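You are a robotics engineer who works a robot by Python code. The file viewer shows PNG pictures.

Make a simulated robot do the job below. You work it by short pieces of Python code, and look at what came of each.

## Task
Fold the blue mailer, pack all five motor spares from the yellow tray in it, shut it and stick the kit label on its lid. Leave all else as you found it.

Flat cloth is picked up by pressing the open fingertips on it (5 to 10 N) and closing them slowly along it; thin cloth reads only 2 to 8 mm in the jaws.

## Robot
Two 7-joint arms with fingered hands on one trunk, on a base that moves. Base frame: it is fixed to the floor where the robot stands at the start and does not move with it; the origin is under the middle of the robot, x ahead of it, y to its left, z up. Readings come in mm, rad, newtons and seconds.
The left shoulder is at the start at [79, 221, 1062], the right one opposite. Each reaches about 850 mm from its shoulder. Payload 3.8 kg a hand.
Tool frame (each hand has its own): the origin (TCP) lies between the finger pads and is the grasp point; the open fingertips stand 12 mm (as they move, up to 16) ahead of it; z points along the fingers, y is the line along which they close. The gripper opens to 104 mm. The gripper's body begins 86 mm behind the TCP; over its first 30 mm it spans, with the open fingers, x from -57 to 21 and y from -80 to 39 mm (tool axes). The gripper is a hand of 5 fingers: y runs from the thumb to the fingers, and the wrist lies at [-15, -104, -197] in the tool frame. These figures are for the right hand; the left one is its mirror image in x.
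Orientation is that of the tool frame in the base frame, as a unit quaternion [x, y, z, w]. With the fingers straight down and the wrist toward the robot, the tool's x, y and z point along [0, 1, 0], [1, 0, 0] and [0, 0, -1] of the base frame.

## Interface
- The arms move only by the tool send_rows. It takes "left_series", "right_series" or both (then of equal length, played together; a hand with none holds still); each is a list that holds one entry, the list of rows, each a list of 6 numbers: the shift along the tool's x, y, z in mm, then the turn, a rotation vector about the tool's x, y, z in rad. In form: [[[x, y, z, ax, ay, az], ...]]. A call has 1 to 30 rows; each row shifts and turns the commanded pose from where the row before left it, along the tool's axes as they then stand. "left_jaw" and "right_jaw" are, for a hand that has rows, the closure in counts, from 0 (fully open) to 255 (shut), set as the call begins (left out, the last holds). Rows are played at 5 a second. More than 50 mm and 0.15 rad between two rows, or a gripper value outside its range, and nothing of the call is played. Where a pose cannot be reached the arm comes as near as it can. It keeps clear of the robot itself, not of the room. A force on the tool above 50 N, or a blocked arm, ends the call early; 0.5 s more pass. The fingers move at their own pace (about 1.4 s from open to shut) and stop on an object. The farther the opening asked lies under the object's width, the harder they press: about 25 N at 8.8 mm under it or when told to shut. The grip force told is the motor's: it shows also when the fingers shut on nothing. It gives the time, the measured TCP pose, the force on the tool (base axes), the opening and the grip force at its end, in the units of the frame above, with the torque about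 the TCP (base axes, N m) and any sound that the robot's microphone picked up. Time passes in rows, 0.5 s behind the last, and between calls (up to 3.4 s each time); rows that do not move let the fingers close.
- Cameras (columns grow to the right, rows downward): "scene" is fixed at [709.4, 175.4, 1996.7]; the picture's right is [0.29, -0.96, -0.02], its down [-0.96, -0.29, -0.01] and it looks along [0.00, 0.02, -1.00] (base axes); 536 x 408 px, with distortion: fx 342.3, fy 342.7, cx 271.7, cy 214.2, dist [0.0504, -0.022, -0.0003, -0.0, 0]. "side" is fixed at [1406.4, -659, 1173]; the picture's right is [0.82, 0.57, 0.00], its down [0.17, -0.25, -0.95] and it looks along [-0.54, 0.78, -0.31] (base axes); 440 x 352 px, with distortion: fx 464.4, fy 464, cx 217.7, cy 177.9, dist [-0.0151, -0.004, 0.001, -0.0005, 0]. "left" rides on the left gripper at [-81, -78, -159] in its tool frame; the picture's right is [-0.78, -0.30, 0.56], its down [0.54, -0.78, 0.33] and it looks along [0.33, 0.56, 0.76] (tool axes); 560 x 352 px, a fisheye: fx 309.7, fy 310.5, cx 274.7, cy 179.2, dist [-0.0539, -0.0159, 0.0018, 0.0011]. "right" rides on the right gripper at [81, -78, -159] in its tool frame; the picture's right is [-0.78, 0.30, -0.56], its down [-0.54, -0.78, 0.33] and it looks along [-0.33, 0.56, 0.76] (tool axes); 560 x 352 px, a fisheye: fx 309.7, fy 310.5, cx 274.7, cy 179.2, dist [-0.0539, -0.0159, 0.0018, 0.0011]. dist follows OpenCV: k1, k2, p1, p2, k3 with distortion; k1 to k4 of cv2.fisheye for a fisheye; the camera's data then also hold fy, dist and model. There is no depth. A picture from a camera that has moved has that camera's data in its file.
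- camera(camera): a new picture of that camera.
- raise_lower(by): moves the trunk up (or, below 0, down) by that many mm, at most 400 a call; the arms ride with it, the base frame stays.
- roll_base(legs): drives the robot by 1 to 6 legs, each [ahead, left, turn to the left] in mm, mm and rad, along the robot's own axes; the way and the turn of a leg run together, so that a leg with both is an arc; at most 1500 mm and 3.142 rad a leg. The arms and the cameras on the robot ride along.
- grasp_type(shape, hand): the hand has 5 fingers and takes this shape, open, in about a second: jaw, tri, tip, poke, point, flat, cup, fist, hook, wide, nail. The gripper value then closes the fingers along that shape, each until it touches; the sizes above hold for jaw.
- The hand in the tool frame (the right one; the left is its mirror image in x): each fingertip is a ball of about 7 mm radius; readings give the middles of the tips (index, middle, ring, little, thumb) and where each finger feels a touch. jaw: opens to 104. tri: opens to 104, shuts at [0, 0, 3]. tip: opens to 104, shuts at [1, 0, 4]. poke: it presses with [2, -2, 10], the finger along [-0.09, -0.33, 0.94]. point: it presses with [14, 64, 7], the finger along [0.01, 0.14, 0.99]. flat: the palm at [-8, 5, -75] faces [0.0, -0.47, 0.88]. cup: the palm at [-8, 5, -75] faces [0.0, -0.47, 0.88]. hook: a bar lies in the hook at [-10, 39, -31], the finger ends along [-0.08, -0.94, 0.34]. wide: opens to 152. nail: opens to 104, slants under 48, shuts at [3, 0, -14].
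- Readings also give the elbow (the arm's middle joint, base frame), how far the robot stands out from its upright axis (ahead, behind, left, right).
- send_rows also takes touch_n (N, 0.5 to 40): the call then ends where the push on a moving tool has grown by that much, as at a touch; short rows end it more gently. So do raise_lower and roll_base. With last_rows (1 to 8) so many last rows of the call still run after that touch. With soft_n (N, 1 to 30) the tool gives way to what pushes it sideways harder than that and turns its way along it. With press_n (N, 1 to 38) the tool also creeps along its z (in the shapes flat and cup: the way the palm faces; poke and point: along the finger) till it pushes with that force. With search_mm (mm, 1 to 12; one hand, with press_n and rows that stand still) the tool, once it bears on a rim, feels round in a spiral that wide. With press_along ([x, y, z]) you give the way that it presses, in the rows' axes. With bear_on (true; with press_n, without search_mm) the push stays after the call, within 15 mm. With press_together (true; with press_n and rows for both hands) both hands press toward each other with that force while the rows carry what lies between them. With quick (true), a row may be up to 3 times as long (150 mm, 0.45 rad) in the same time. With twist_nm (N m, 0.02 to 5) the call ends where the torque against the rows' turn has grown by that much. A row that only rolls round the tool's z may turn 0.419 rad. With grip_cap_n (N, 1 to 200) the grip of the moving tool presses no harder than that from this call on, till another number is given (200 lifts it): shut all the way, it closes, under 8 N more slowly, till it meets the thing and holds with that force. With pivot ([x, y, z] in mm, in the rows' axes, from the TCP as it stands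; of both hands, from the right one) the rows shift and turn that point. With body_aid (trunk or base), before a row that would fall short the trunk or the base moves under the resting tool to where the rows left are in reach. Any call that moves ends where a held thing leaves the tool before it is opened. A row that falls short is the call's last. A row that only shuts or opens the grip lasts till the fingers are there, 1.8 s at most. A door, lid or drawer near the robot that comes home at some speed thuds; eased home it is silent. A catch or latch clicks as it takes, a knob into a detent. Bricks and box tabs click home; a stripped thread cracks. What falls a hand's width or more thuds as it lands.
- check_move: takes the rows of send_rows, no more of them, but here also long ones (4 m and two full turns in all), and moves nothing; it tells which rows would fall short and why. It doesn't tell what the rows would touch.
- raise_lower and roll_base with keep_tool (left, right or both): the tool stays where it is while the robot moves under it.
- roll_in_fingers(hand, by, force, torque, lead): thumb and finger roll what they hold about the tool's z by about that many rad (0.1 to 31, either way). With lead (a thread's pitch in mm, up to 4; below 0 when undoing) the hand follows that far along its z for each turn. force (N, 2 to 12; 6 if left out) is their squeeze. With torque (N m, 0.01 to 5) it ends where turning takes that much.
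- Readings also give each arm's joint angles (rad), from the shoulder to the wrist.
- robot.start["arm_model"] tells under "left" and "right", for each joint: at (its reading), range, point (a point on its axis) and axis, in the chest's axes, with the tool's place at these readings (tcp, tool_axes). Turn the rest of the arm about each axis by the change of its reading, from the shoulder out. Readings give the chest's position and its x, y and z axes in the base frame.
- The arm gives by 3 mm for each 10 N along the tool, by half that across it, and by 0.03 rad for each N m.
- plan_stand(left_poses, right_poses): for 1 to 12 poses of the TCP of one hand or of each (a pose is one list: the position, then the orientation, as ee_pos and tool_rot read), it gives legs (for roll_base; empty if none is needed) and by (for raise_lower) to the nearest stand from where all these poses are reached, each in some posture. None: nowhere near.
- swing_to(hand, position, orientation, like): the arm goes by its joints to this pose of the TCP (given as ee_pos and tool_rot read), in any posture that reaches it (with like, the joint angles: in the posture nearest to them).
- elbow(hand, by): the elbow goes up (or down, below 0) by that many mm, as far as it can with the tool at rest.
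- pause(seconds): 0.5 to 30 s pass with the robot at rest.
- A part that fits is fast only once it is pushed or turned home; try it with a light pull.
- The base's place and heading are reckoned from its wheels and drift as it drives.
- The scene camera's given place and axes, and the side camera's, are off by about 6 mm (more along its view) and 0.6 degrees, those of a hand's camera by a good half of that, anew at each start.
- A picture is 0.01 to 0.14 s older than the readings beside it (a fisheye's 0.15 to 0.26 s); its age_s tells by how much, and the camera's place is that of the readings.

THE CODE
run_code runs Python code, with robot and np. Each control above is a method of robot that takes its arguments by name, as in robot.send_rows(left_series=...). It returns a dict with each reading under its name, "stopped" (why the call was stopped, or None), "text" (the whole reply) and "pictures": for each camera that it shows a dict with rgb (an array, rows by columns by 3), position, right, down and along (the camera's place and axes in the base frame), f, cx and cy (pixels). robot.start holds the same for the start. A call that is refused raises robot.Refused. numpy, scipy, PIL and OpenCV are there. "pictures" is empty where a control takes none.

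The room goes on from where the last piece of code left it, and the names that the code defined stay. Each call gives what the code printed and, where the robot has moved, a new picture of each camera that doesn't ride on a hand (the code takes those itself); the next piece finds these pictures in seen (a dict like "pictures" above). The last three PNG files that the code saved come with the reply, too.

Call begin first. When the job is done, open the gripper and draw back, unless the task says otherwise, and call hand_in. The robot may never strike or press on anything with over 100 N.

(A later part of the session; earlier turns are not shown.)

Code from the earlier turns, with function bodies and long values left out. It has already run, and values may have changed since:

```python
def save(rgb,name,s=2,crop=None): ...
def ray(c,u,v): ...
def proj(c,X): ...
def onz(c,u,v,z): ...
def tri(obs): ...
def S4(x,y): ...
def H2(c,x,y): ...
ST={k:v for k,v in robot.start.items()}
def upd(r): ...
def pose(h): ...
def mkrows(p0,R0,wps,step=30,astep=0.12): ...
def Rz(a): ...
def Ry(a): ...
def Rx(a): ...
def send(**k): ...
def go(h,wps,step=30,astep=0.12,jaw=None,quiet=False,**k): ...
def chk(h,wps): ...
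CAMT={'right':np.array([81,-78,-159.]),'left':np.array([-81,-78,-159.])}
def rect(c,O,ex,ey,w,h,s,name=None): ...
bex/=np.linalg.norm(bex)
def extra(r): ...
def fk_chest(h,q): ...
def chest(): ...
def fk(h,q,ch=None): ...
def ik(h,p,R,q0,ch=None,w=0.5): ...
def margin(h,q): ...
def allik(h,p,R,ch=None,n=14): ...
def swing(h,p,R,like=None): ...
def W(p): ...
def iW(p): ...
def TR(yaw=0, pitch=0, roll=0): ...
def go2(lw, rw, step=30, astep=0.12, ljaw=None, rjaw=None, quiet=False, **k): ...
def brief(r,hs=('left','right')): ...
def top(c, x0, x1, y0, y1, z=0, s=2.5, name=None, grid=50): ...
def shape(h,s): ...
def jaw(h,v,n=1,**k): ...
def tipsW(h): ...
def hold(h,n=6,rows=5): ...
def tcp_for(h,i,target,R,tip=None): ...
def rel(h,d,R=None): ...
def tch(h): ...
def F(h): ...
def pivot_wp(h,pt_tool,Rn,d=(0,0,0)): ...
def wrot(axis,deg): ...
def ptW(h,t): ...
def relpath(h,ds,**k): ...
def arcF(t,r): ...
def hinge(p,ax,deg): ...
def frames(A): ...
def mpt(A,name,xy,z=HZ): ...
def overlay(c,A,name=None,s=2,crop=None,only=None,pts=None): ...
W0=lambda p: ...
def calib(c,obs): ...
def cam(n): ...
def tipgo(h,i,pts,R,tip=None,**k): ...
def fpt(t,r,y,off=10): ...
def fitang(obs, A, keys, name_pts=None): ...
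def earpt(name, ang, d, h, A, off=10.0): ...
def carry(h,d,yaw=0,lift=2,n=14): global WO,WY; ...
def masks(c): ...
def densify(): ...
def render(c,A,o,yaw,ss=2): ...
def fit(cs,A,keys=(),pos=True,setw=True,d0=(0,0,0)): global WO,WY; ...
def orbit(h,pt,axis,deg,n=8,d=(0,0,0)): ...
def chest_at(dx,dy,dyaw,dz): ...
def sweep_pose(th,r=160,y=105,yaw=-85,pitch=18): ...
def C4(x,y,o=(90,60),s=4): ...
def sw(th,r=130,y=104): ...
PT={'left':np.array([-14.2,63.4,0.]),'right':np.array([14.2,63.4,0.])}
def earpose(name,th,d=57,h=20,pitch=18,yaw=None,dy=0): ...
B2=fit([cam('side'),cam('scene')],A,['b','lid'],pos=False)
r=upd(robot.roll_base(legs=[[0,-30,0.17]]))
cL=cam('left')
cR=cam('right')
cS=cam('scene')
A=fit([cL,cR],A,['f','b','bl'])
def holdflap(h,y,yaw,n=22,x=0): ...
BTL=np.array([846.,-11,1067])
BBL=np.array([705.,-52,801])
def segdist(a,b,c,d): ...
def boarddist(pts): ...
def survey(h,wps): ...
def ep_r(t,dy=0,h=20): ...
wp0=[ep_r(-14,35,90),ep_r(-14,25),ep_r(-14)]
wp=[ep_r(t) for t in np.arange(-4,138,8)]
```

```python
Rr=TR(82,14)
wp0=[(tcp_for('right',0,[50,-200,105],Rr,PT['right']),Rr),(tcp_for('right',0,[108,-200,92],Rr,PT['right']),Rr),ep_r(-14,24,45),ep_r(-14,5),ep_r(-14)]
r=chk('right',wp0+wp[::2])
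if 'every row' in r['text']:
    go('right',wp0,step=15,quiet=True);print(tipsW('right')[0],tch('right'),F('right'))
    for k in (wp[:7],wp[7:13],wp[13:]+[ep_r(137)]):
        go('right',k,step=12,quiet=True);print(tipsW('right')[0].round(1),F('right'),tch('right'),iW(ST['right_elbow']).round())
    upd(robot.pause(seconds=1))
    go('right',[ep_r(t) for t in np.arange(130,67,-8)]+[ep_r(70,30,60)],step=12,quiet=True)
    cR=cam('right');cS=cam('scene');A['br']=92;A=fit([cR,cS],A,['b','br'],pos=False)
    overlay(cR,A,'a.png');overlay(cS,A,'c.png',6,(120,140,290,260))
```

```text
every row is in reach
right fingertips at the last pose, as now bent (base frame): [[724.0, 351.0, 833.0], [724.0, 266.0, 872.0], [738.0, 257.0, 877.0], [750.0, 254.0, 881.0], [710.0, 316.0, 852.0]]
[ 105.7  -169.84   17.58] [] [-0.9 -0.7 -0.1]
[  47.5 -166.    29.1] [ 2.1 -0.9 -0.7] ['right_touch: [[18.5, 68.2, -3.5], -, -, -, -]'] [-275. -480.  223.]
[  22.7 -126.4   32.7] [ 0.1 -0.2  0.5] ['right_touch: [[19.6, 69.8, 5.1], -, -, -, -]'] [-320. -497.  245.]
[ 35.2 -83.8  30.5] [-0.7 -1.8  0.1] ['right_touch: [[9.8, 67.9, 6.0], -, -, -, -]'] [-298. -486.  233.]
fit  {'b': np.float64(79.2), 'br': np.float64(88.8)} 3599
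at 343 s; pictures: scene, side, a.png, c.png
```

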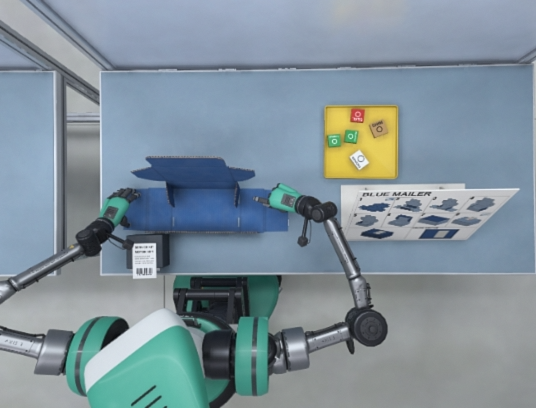

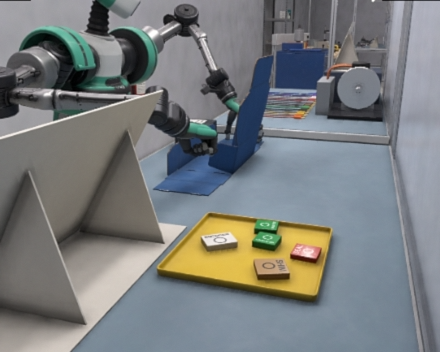

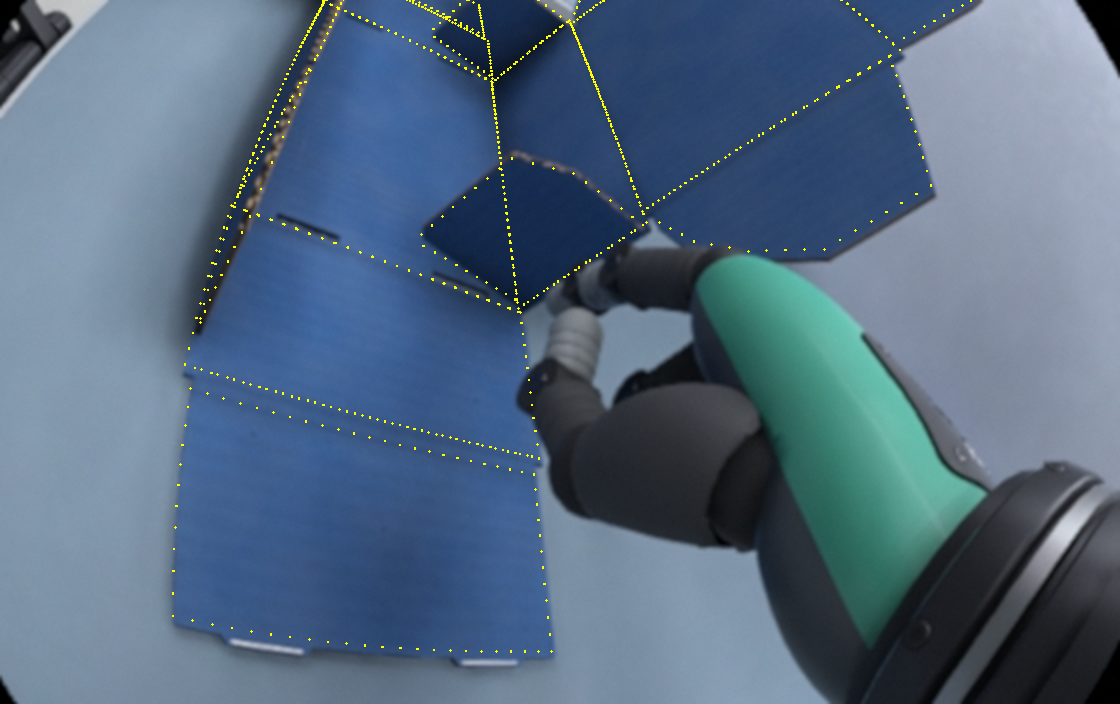

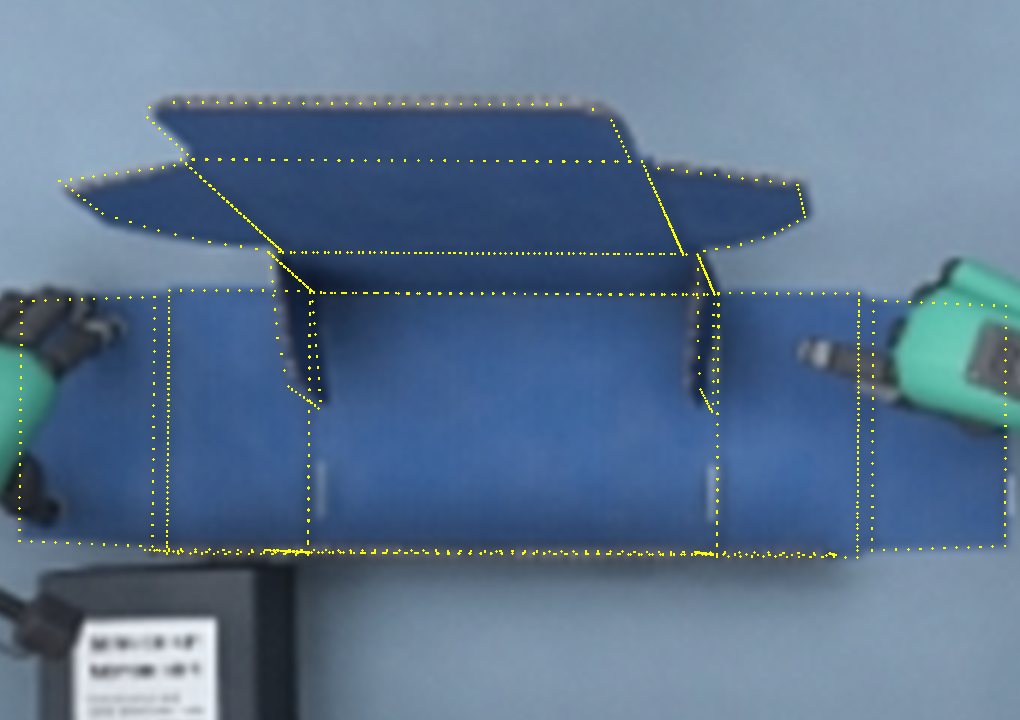

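```python
A['br']=93
Rr=TR(90,32)
def ptp(h,pts,R): return [(tcp_for(h,0,p,R,PT[h]),R) for p in pts]
wp=ptp('right',[[60,-200,105],[122,-192,105],[124,-160,125],[124,-138,135]]);wp2=ptp('right',[[100,-138,137],[70,-138,138]])
survey('right',wp+wp2)
r=chk('right',wp+wp2)
```

```text
Traceback (most recent call last):
  File "code57", line 5, in <module>
    wp=ptp('right',[[60,-200,105],[122,-192,105],[124,-160,125],[124,-138,135]]);wp2=ptp('right',[[100,-138,137],[70,-138,138]])
TypeError: ptp() missing 1 required positional argument: 'R'
at 343 s; pictures: none, as the robot has not moved
```

```python
wp=ptp('right',[[60,-200,105],[122,-192,105],[124,-160,125],[124,-138,135]],Rr);wp2=ptp('right',[[100,-138,137],[70,-138,138]],Rr)
survey('right',wp+wp2)
r=chk('right',wp+wp2)
```

```text
0.0 [ 1.16  1.06 -0.93  1.25  2.48 -1.46 -1.55] el [-240. -454.  199.] wr [  89. -447.  183.] cam [  -7. -404.  165.] board 27 219
0.0 [ 1.34  0.8  -0.99  0.85  2.38 -1.59 -1.6 ] el [-176. -402.  200.] wr [ 151. -439.  183.] cam [  55. -396.  165.] board 52 178
0.0 [ 1.35  0.81 -0.98  0.96  2.38 -1.52 -1.51] el [-176. -404.  202.] wr [ 153. -407.  203.] cam [  57. -364.  185.] board 69 179
0.0 [ 1.36  0.81 -0.99  1.03  2.38 -1.46 -1.46] el [-175. -403.  203.] wr [ 153. -385.  213.] cam [  57. -342.  195.] board 82 179
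0.0 [ 1.3   0.9  -0.97  1.2   2.41 -1.41 -1.43] el [-198. -424.  201.] wr [ 129. -385.  215.] cam [  33. -342.  197.] board 76 189
0.0 [ 1.23  1.02 -0.96  1.37  2.44 -1.34 -1.41] el [-224. -446.  203.] wr [  99. -385.  216.] cam [   3. -342.  198.] board 73 209
every row is in reach
right fingertips at the last pose, as now bent (base frame): [[776.0, 320.0, 938.0], [823.0, 240.0, 949.0], [839.0, 239.0, 953.0], [851.0, 241.0, 957.0], [783.0, 279.0, 944.0]]
at 345 s; pictures: scene, side
```

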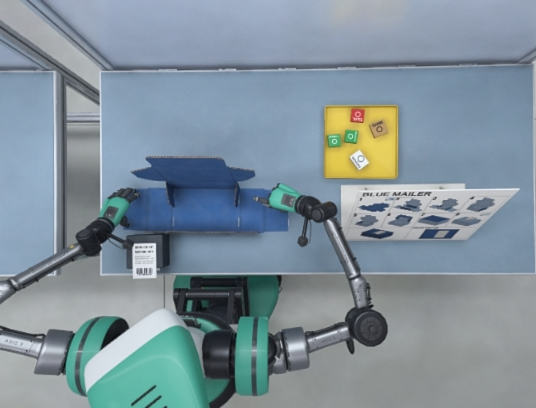

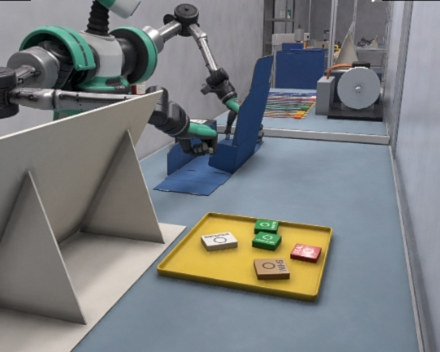

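```python
Rr=TR(90,28)
wp=ptp('right',[[50,-158,50],[122,-155,50],[126,-135,85],[126,-128,115]],Rr);wp2=ptp('right',[[100,-128,118],[72,-128,120]],Rr)
survey('right',wp+wp2)
r=chk('right',wp+wp2)
if 'every row' in r['text']:
    go('right',wp,step=15,quiet=True);print(tch('right'))
    go('right',wp2,step=6,touch_n=5);upd(robot.pause(seconds=3))
    cS=cam('scene');cD=cam('side');B=fit([cD,cS],{**A,'b':92},['b','lid'],pos=False)
    go('right',wp[::-1][:3],step=10,quiet=True)
    cS=cam('scene');cD=cam('side');A=fit([cD,cS],{**A,'b':86},['b','lid'],pos=False)
    overlay(cD,A,'a.png',4,(100,20,400,220));overlay(cS,A,'c.png',6,(120,140,290,260))
```

```text
0.0 [ 1.09  1.05 -0.98  1.37  2.4  -1.3  -1.55] el [-243. -452.  186.] wr [  79. -399.  145.] cam [ -17. -357.  124.] board 61 216
0.0 [ 1.28  0.77 -1.03  0.92  2.33 -1.46 -1.61] el [-176. -395.  184.] wr [ 151. -396.  145.] cam [  55. -354.  124.] board 80 175
0.0 [ 1.33  0.78 -1.03  1.    2.32 -1.43 -1.51] el [-173. -397.  194.] wr [ 155. -376.  180.] cam [  59. -334.  159.] board 90 176
0.0 [ 1.37  0.79 -1.02  1.05  2.32 -1.43 -1.44] el [-173. -400.  203.] wr [ 155. -369.  210.] cam [  59. -327.  189.] board 93 178
0.0 [ 1.31  0.9  -1.01  1.23  2.35 -1.37 -1.4 ] el [-196. -423.  202.] wr [ 129. -369.  213.] cam [  33. -327.  192.] board 86 188
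0.0 [ 1.26  1.   -1.    1.39  2.38 -1.32 -1.38] el [-220. -443.  204.] wr [ 101. -369.  215.] cam [   5. -327.  194.] board 84 206
every row is in reach
right fingertips at the last pose, as now bent (base frame): [[775.0, 329.0, 920.0], [821.0, 251.0, 938.0], [838.0, 250.0, 941.0], [850.0, 252.0, 945.0], [782.0, 289.0, 929.0]]
[]
t=354.0 stop=None
 right W=[  85.7 -184.4   92. ] F=[ 1.7 -1.3 -0.4] w=0.0 g=0.0
   | left_still pressing with: 22
   | left_touch: [-, [8.4, 58.0, 12.2], -, -, [-4.3, -60.9, 9.2]]
   | right_touch: [[18.2, 63.7, 2.2], -, -, -, [24.9, 31.2, -26.6]]
fit  {'b': np.float64(96.7), 'lid': np.float64(-1.8)} 5482
fit  {'b': np.float64(87.0), 'lid': np.float64(-1.3)} 5596
at 362 s; pictures: scene, side, a.png, c.png
```

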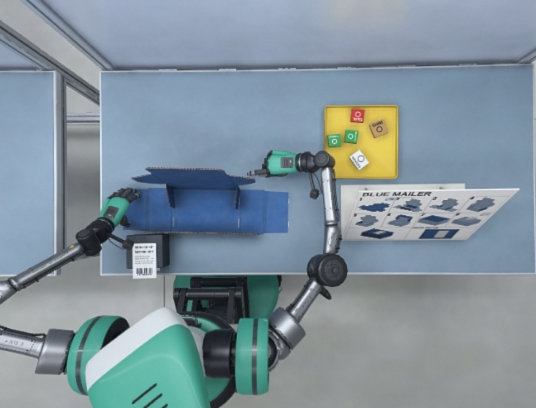

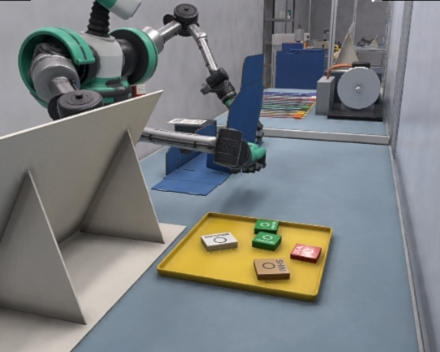

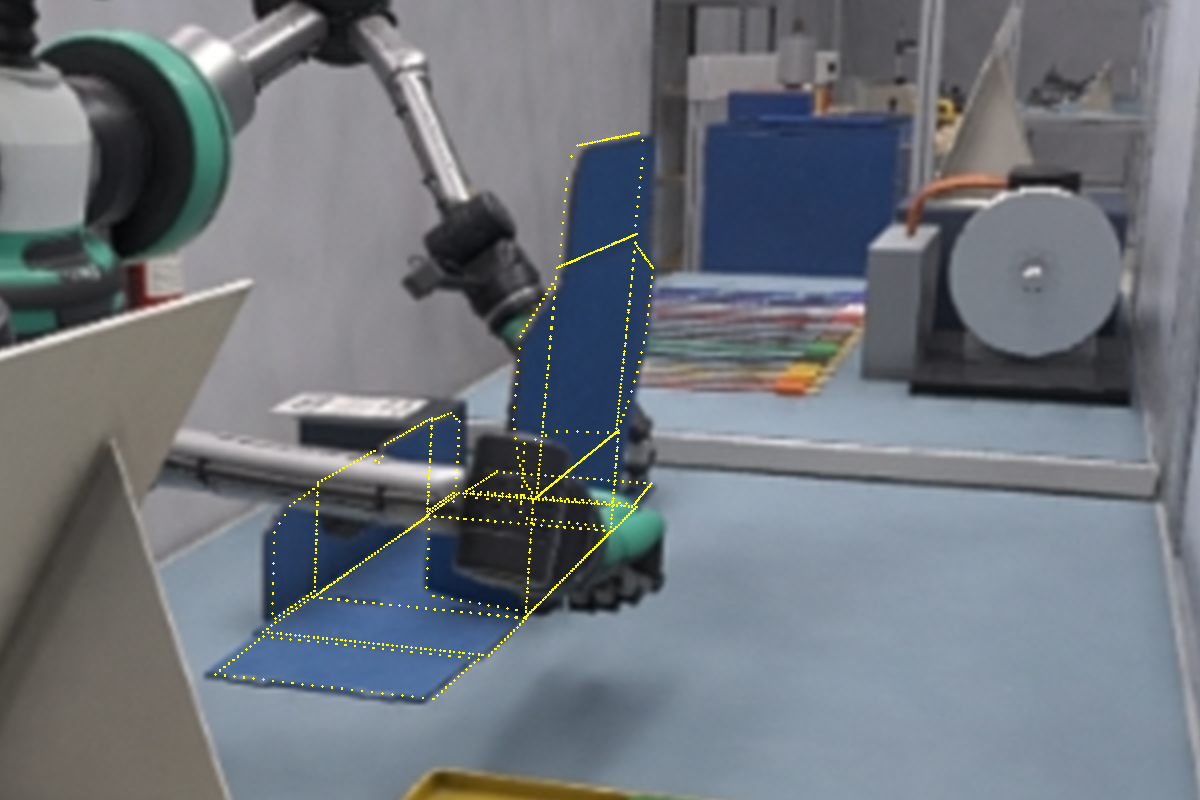

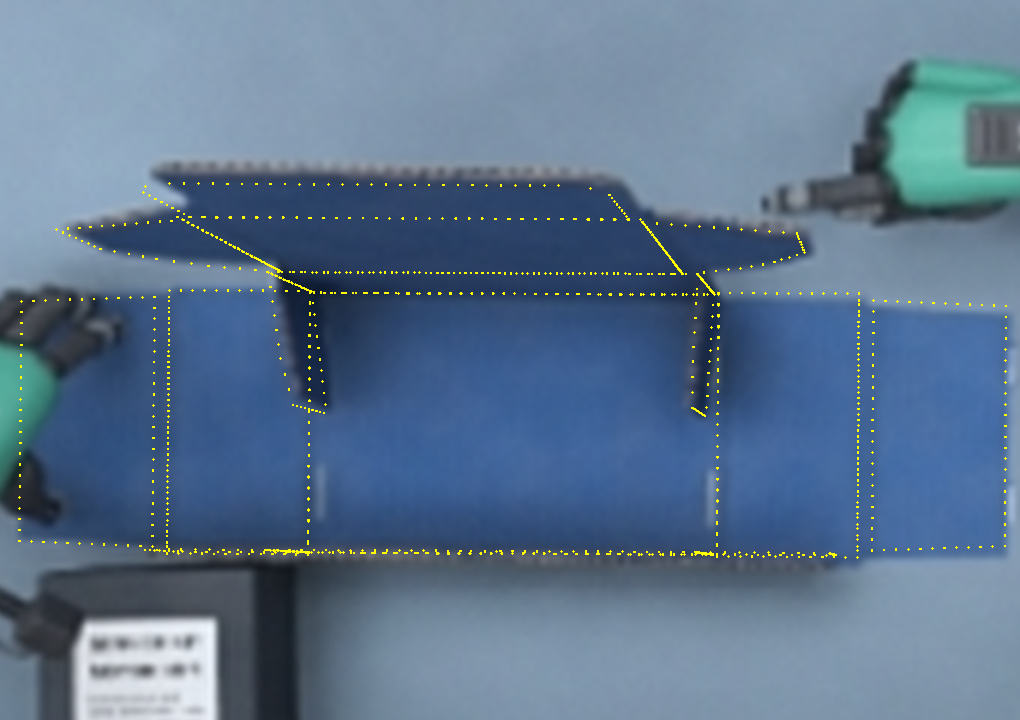

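```python
go('right',ptp('right',[[50,-160,50]],TR(90,28))+ptp('right',[[0,-200,110]],TR(75,10)),step=20,quiet=True)
cS=cam('scene');cR=cam('right');cL=cam('left');A=fit([cR,cL],A,['f'])
def fe(name,t,dy=0,h=None):
    hh=np.interp(t,[50,95],[22,58]) if h is None else h
    return earpose(name,t,d=np.interp(t,[50,95],[58,52]),h=hh,pitch=np.interp(t,[40,95],[12,-4]),yaw=np.interp(t,[0,90],[75,88]),dy=dy)
def front_ear(name,tmax=142,first=True):
    h='left' if name[1]=='l' else 'right'
    wp0=[fe(name,-14,30,100),fe(name,-14,25),fe(name,-14)] if first else [fe(name,60,20)]
    wp=[fe(name,t) for t in list(np.arange(-4 if first else 68,tmax,8))+[tmax]]
    r=chk(h,wp0+wp[::2])
    if 'every row' not in r['text']: return
    go(h,wp0,step=15,quiet=True)
    for i in range(0,len(wp),7):
        go(h,wp[i:i+7],step=12,quiet=True);print(tipsW(h)[0].round(1),F(h),tch(h))
    upd(robot.pause(seconds=1))
    overlay(cam('scene'),{**A,name:tmax},'b.png',6,(120,140,290,260))
    go(h,[fe(name,t) for t in np.arange(tmax-8,75,-8)]+[fe(name,72,20,62),fe(name,72,50,90)],step=12,quiet=True)
survey('right',[fe('fr',t) for t in (-14,40,90,142)])
front_ear('fr')
cR=cam('right');cS=cam('scene');A['fr']=92;A=fit([cR,cS],A,['f','fr'],pos=False)
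overlay(cR,A,'a.png');overlay(cS,A,'c.png',6,(120,140,290,260));
```

```text
fit [-2.7 -2.5 -0.3] {'f': np.float64(99.9)} 2453
0.0 [ 1.13  1.79 -1.29  2.25  2.34 -0.75 -1.33] el [-399. -504.  307.] wr [-121. -377.  186.] cam [-204. -320.  154.] board 148 415
0.0 [ 1.18  1.53 -1.25  2.    2.28 -0.91 -1.31] el [-338. -502.  264.] wr [ -47. -376.  177.] cam [-136. -327.  145.] board 107 341
0.0 [ 1.44  1.24 -1.26  1.95  1.92 -1.2  -0.91] el [-260. -477.  246.] wr [   9. -287.  251.] cam [ -86. -259.  212.] board 163 264
0.0 [ 1.47  1.16 -1.27  2.02  1.84 -1.19 -0.74] el [-239. -466.  244.] wr [  -3. -237.  261.] cam [ -98. -210.  221.] board 188 244
every row is in reach
right fingertips at the last pose, as now bent (base frame): [[667.0, 341.0, 854.0], [705.0, 284.0, 916.0], [721.0, 285.0, 922.0], [732.0, 289.0, 926.0], [670.0, 311.0, 883.0]]
[ -37.4 -167.2   17.5] [-0.7 -1.6  0.2] ['right_touch: [[9.8, 68.6, 5.3], -, -, -, -]']
[ -12.5 -117.7   49.9] [ 0.2 -0.9 -0.5] ['right_touch: [[14.2, 70.0, -2.8], -, -, -, -]']
[-29.1 -84.8  54.6] [ 1.1 -0.6 -0.1] ['right_touch: [[17.5, 68.3, -2.3], -, -, -, -]']
fit  {'f': np.float64(115.9), 'fr': np.float64(84.0)} 4642
at 384 s; pictures: scene, side, b.png, a.png, c.png
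```

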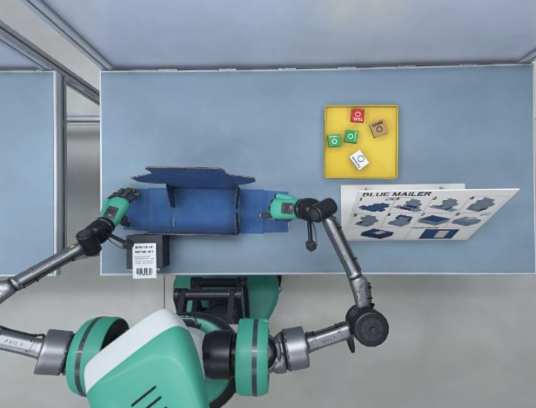

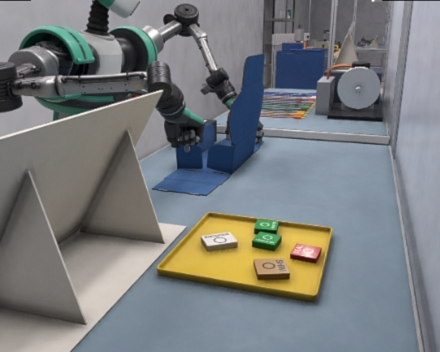

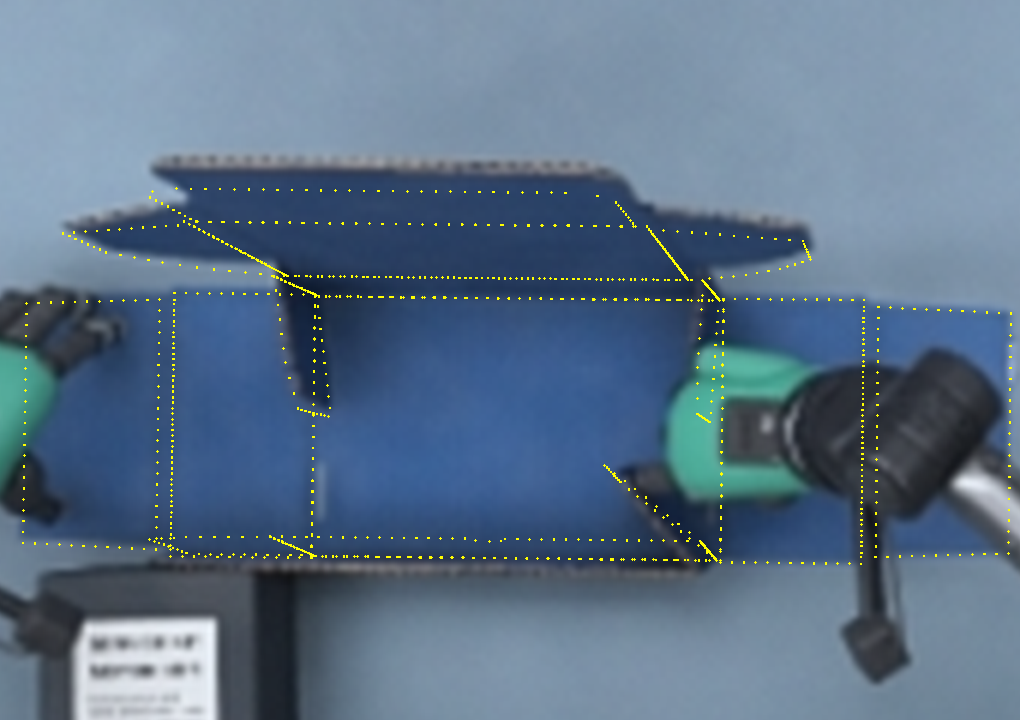

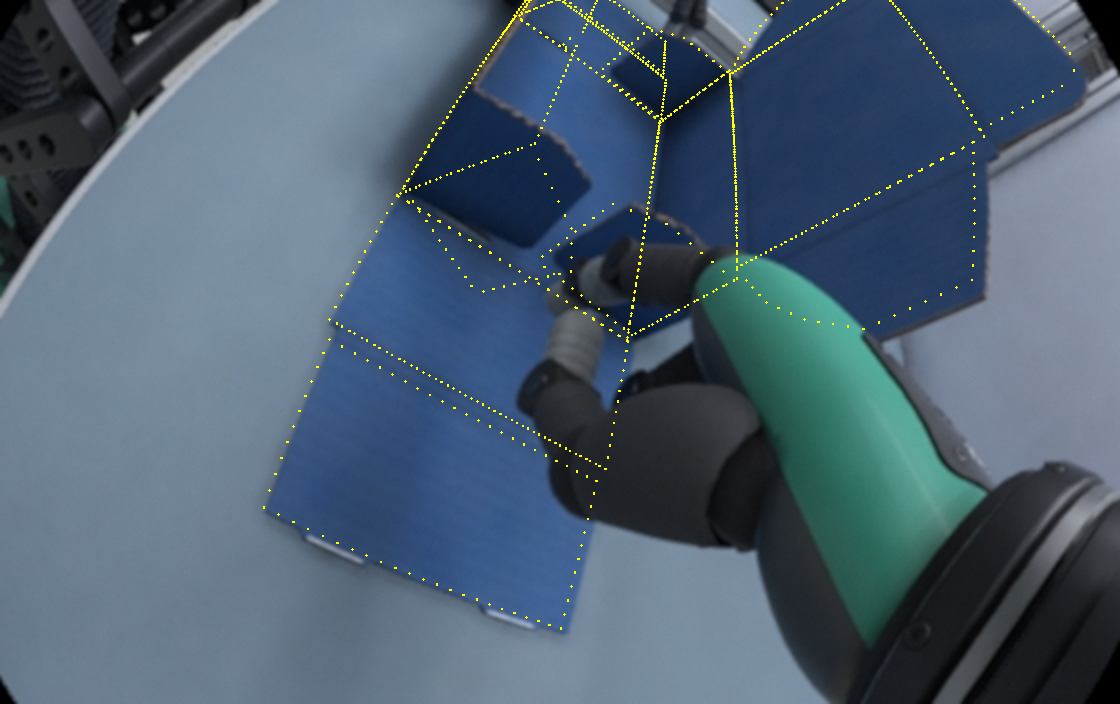

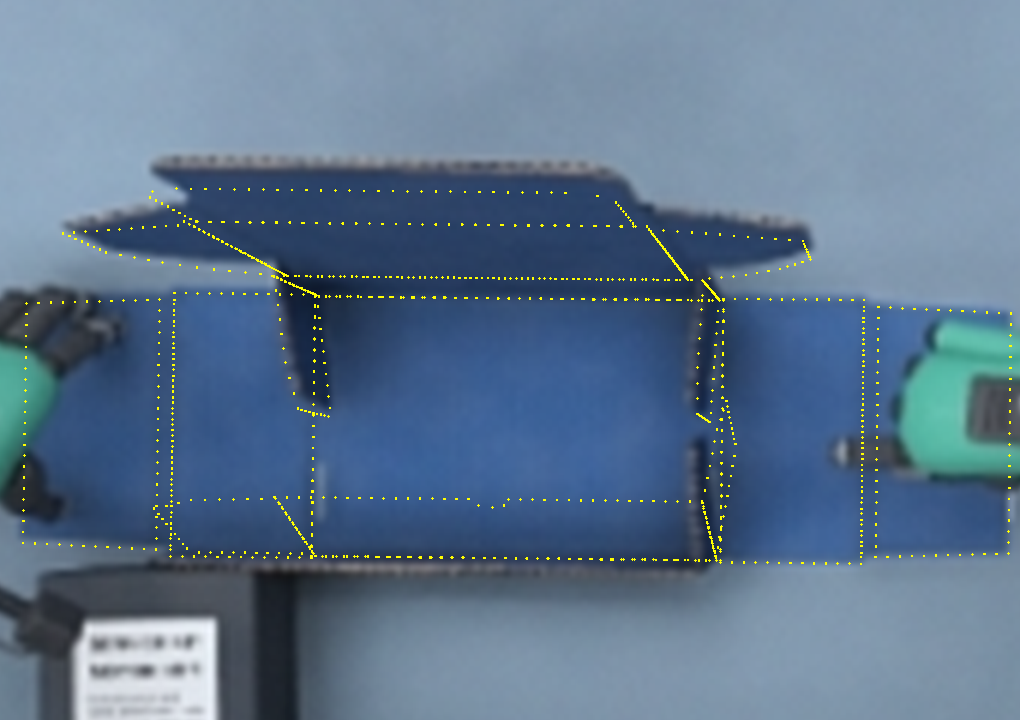

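```python
A.update(f=85,fr=93,b=85,lid=-1,br=93,bl=98)
relpath('left',[[0,0,20],[-10,10,110]],step=20,quiet=True)
go('right',[(W([-60,-150,170]),TR(40))],quiet=True)
shape('right','jaw');jaw('right',150,2);shape('left','point');jaw('left',255,1)
Rr=TR(5,-3)
wp=[(W([-82,2,140]),Rr),(W([-82,2,60]),Rr)]
r=chk('right',wp)
if 'every row' in r['text']:
    go('right',wp[:1],quiet=True);go('right',wp[1:],step=10,touch_n=4,quiet=True)
    r=jaw('right',255,4,grip_cap_n=22);brief(r,('right',))
    carry('right',[55,0,0],0,lift=1,n=8)
    jaw('right',150,3);relpath('right',[[0,0,50],[-10,-20,110]],quiet=True)
    cS=cam('scene');cR=cam('right');cL=cam('left');A=fit([cS,cR,cL],A)
    overlay(cR,A,'a.png');overlay(cL,A,'b.png');overlay(cS,A,'c.png',6,(120,130,290,260));
```

```text
every row is in reach
right fingertips at the last pose, as now bent (base frame): [[613.0, 424.0, 856.0], [618.0, 408.0, 856.0], [625.0, 393.0, 860.0], [633.0, 379.0, 872.0], [560.0, 398.0, 860.0]]
t=401.1 stop=None
 right W=[-85.6   3.8  60. ] F=[ 0.4 -0.6  0.2] w=2.2 g=22.6
   | left_mean force: [-0.01, -0.05, -0.09]
   | right_mean force: [0.49, 0.08, 0.03]
   | right_touch: [[6.7, 6.7, 4.2], [-10.5, 4.5, 4.1], [-26.3, 1.6, 0.5], -, [-0.3, 2.2, 1.1]]
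t=403.4 stop=None
 right W=[-28.7   3.7  58.6] F=[-1.  -0.5 -0.2] w=2.2 g=22.1
   | right_touch: [[7.4, 6.1, 3.5], [-11.2, 3.9, 3.0], [-26.1, 1.2, 0.3], -, [0.1, 2.1, 2.1]]
fit [-5.5 -2.3 -3.5] {} 4736
at 407 s; pictures: scene, side, a.png, b.png, c.png
```

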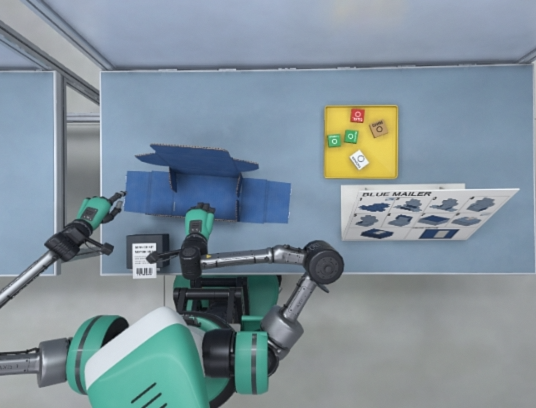

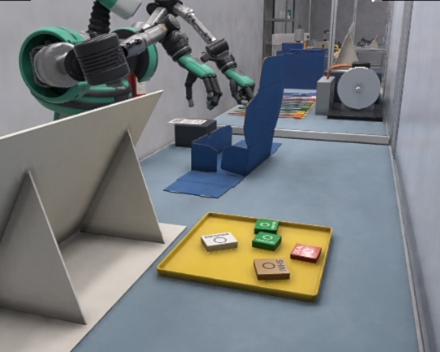

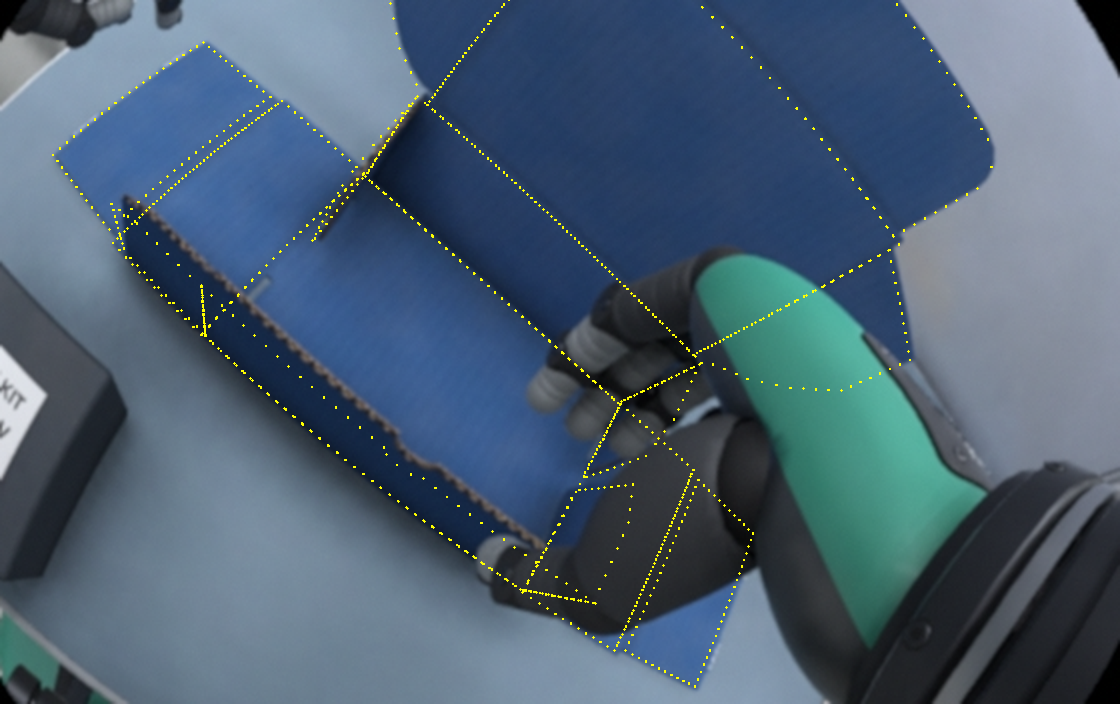

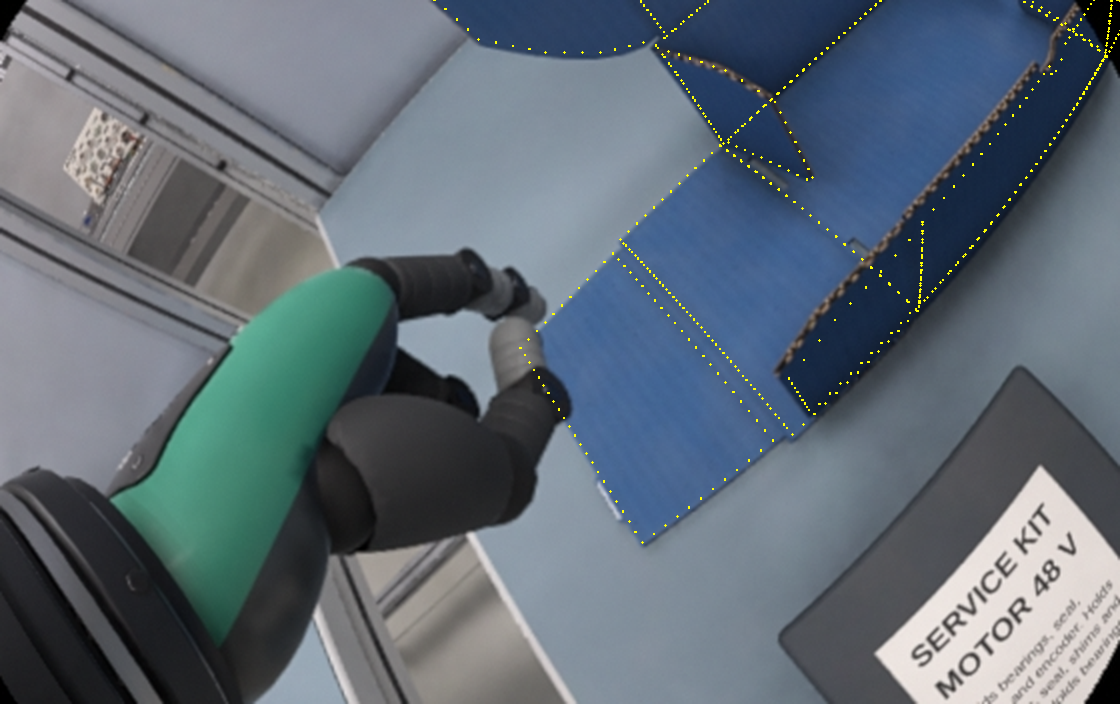

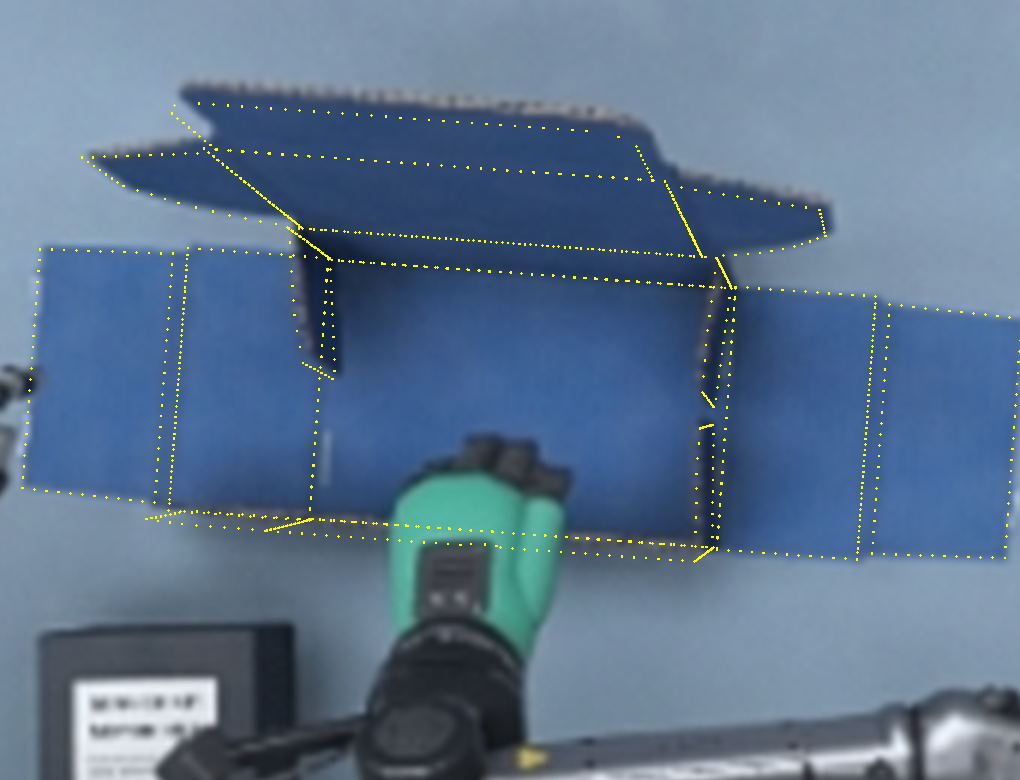

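```python
A.update(f=92,b=84)
jaw('right',20,1)
go('right',[(W([-50,-200,170]),TR(15))],quiet=True)
holdflap('right',-252,15)
survey('left',[fe('fl',t) for t in (-14,40,90,142)])
front_ear('fl',138)
cL=cam('left');cS=cam('scene');A['fl']=92;A['f']=88
overlay(cL,A,'a.png');overlay(cS,A,'c.png',6,(120,130,290,260));
```

```text
t=415.6 stop=None
 right W=[   1.  -253.1   11.4] F=[-2.5 -2.  22.2] w=96.1 g=0.0
   | left_mean force: [-0.22, 0.01, -0.12]
   | right_mean force: [-0.43, -1.97, 17.06]
   | right_still pressing with: 22
   | right_touch: [-, [-8.1, 56.7, 11.6], -, -, [0.1, -56.9, 7.9]]
0.0 [-0.61  1.78  0.46  2.01  2.47 -0.75 -1.39] el [-404.  495.  311.] wr [-124.  377.  183.] cam [-208.  320.  151.] board 856 1049
0.0 [-0.89  2.04  0.69  1.73  2.74 -0.84 -1.6 ] el [-329.  469.  328.] wr [-50. 376. 182.] cam [-139.  327.  150.] board 848 1003
0.0 [-0.75  2.36  0.68  1.66  2.64 -0.91 -1.37] el [-274.  414.  387.] wr [  2. 287. 259.] cam [-93. 259. 220.] board 756 941
0.0 [-0.71  2.44  0.69  1.75  2.64 -0.82 -1.26] el [-265.  396.  404.] wr [-10. 237. 268.] cam [-105.  210.  228.] board 707 923
every row is in reach
left fingertips at the last pose, as now bent (base frame): [[669.0, 517.0, 860.0], [676.0, 587.0, 922.0], [690.0, 593.0, 927.0], [702.0, 595.0, 932.0], [658.0, 545.0, 889.0]]
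[-41.4 167.2  24.2] [0.4 0.9 0.7] ['left_touch: [[-10.4, 68.3, 6.8], -, -, -, -]']
[-21.  119.4  57.4] [-1.2  0.9 -0.3] ['left_touch: [[-10.7, 70.4, -1.3], -, -, -, -]']
[-32.1  88.   62.1] [ 0.6  0.3 -0.5] ['left_touch: [[-18.4, 67.3, -3.5], -, -, -, -]']
at 431 s; pictures: scene, side, b.png, a.png, c.png
```

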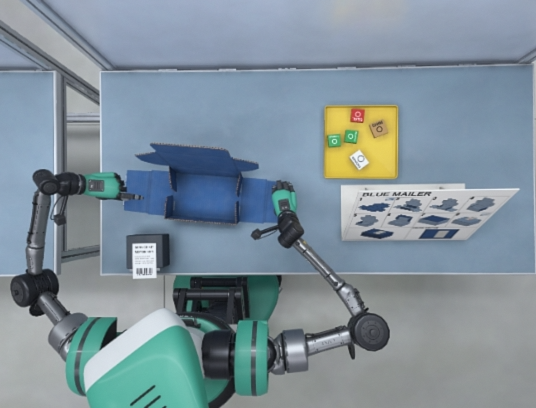

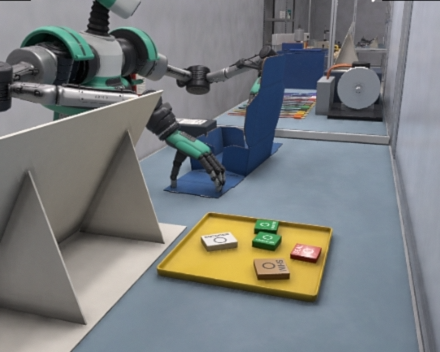

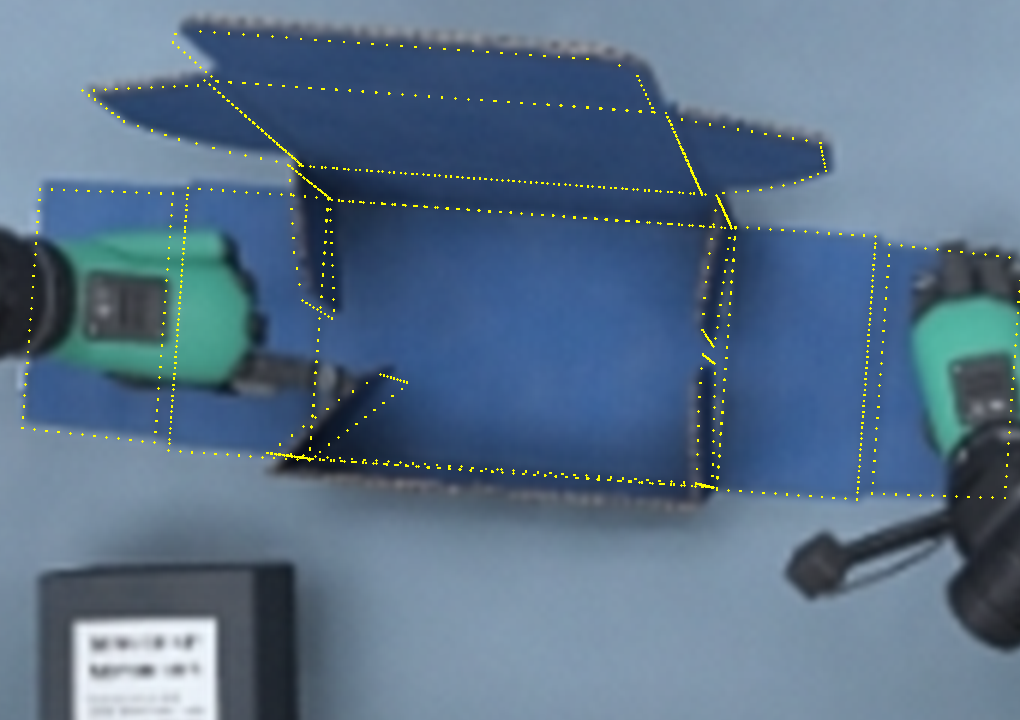

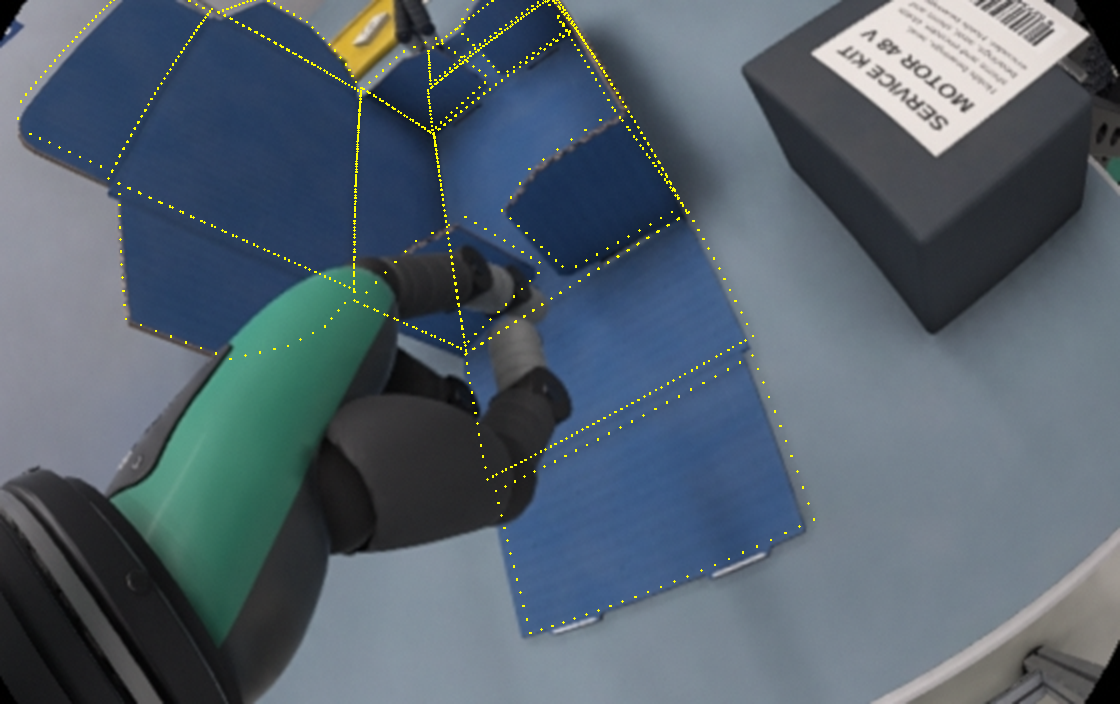

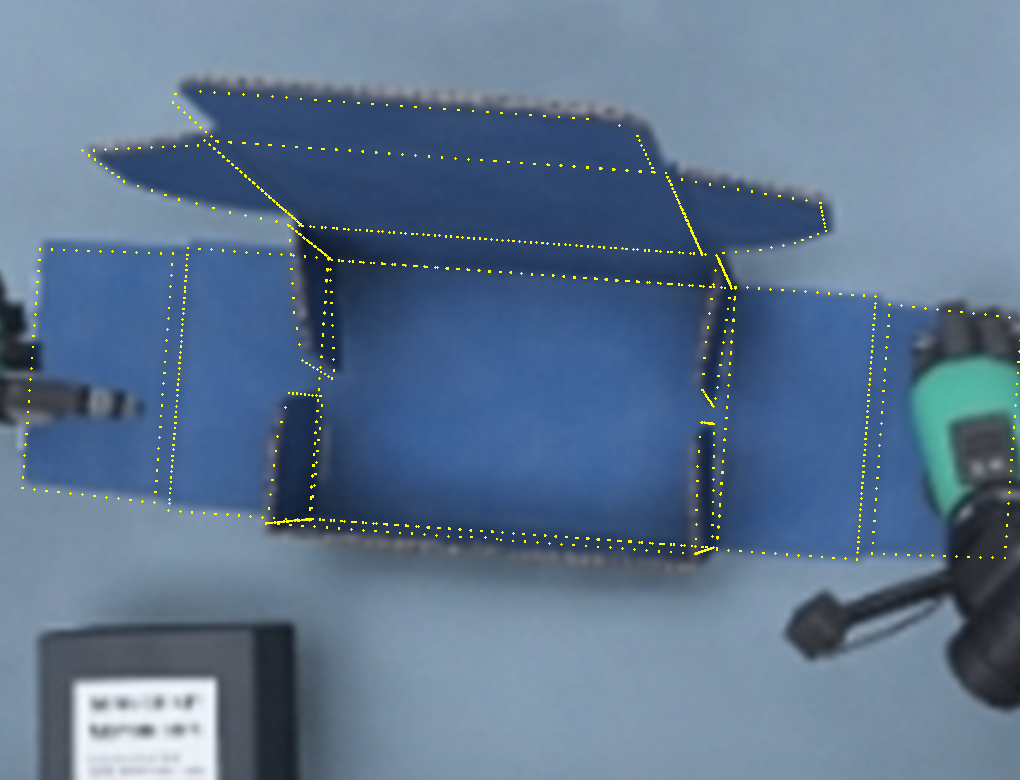

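```python
A.update(f=84,fl=90)
relpath('right',[[0,0,20],[-20,-5,140]],step=20,quiet=True);jaw('right',150,1)
go('left',[(W([-10,300,120]),TR(-80,10))],quiet=True);shape('left','nail');jaw('left',140,3)
Rr=TR(5,2)
wp=[(W([-84,-40,145]),Rr),(W([-84,-40,60]),Rr)]
r=chk('right',wp)
if 'every row' in r['text']:
    go('right',wp[:1],quiet=True);go('right',wp[1:],step=10,touch_n=4,quiet=True)
    r=jaw('right',255,4,grip_cap_n=28);brief(r,('right',))
    pg,Rg=pose('right')
    go('right',orbit('right',[0,-120,0],[1,0,0],5,n=4),step=10)
    cS=cam('scene');cR=cam('right');cL=cam('left');cD=cam('side')
    overlay(cR,A,'a.png');overlay(cL,A,'b.png');overlay(cD,A,'c.png',4,(100,20,400,220));print(ST['left_fingertips'])
```

```text
every row is in reach
right fingertips at the last pose, as now bent (base frame): [[667.0, 399.0, 859.0], [672.0, 382.0, 859.0], [678.0, 367.0, 863.0], [684.0, 353.0, 875.0], [615.0, 376.0, 858.0]]
t=448.2 stop=None
 right W=[-82.3 -39.4  59.6] F=[-0.4  0.3  0. ] w=0.2 g=24.9
   | left_mean force: [-0.07, -0.09, -0.22]
   | right_mean force: [0.06, 0.05, 0.0]
   | right_touch: [[12.5, 1.7, 4.0], [-10.3, 0.7, 3.8], [-27.8, -2.0, 1.3], -, [2.8, -1.9, 3.4]]
t=449.6 stop=None
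 right W=[-82.9 -43.7  66.9] F=[-0.4 -0.  -1. ] w=0.2 g=25.0
   | right_touch: [[9.1, 4.9, 4.5], [-11.7, -1.1, 2.8], [-26.1, -5.0, -1.7], -, [2.4, -0.1, 3.0]]
[[-1.1, 31.2, -13.6], [10.1, -3.2, -47.7], [25.1, -6.9, -55.2], [35.8, -7.7, -61.2], [-0.7, -30.6, -14.3]]
at 450 s; pictures: scene, side, a.png, b.png, c.png
```

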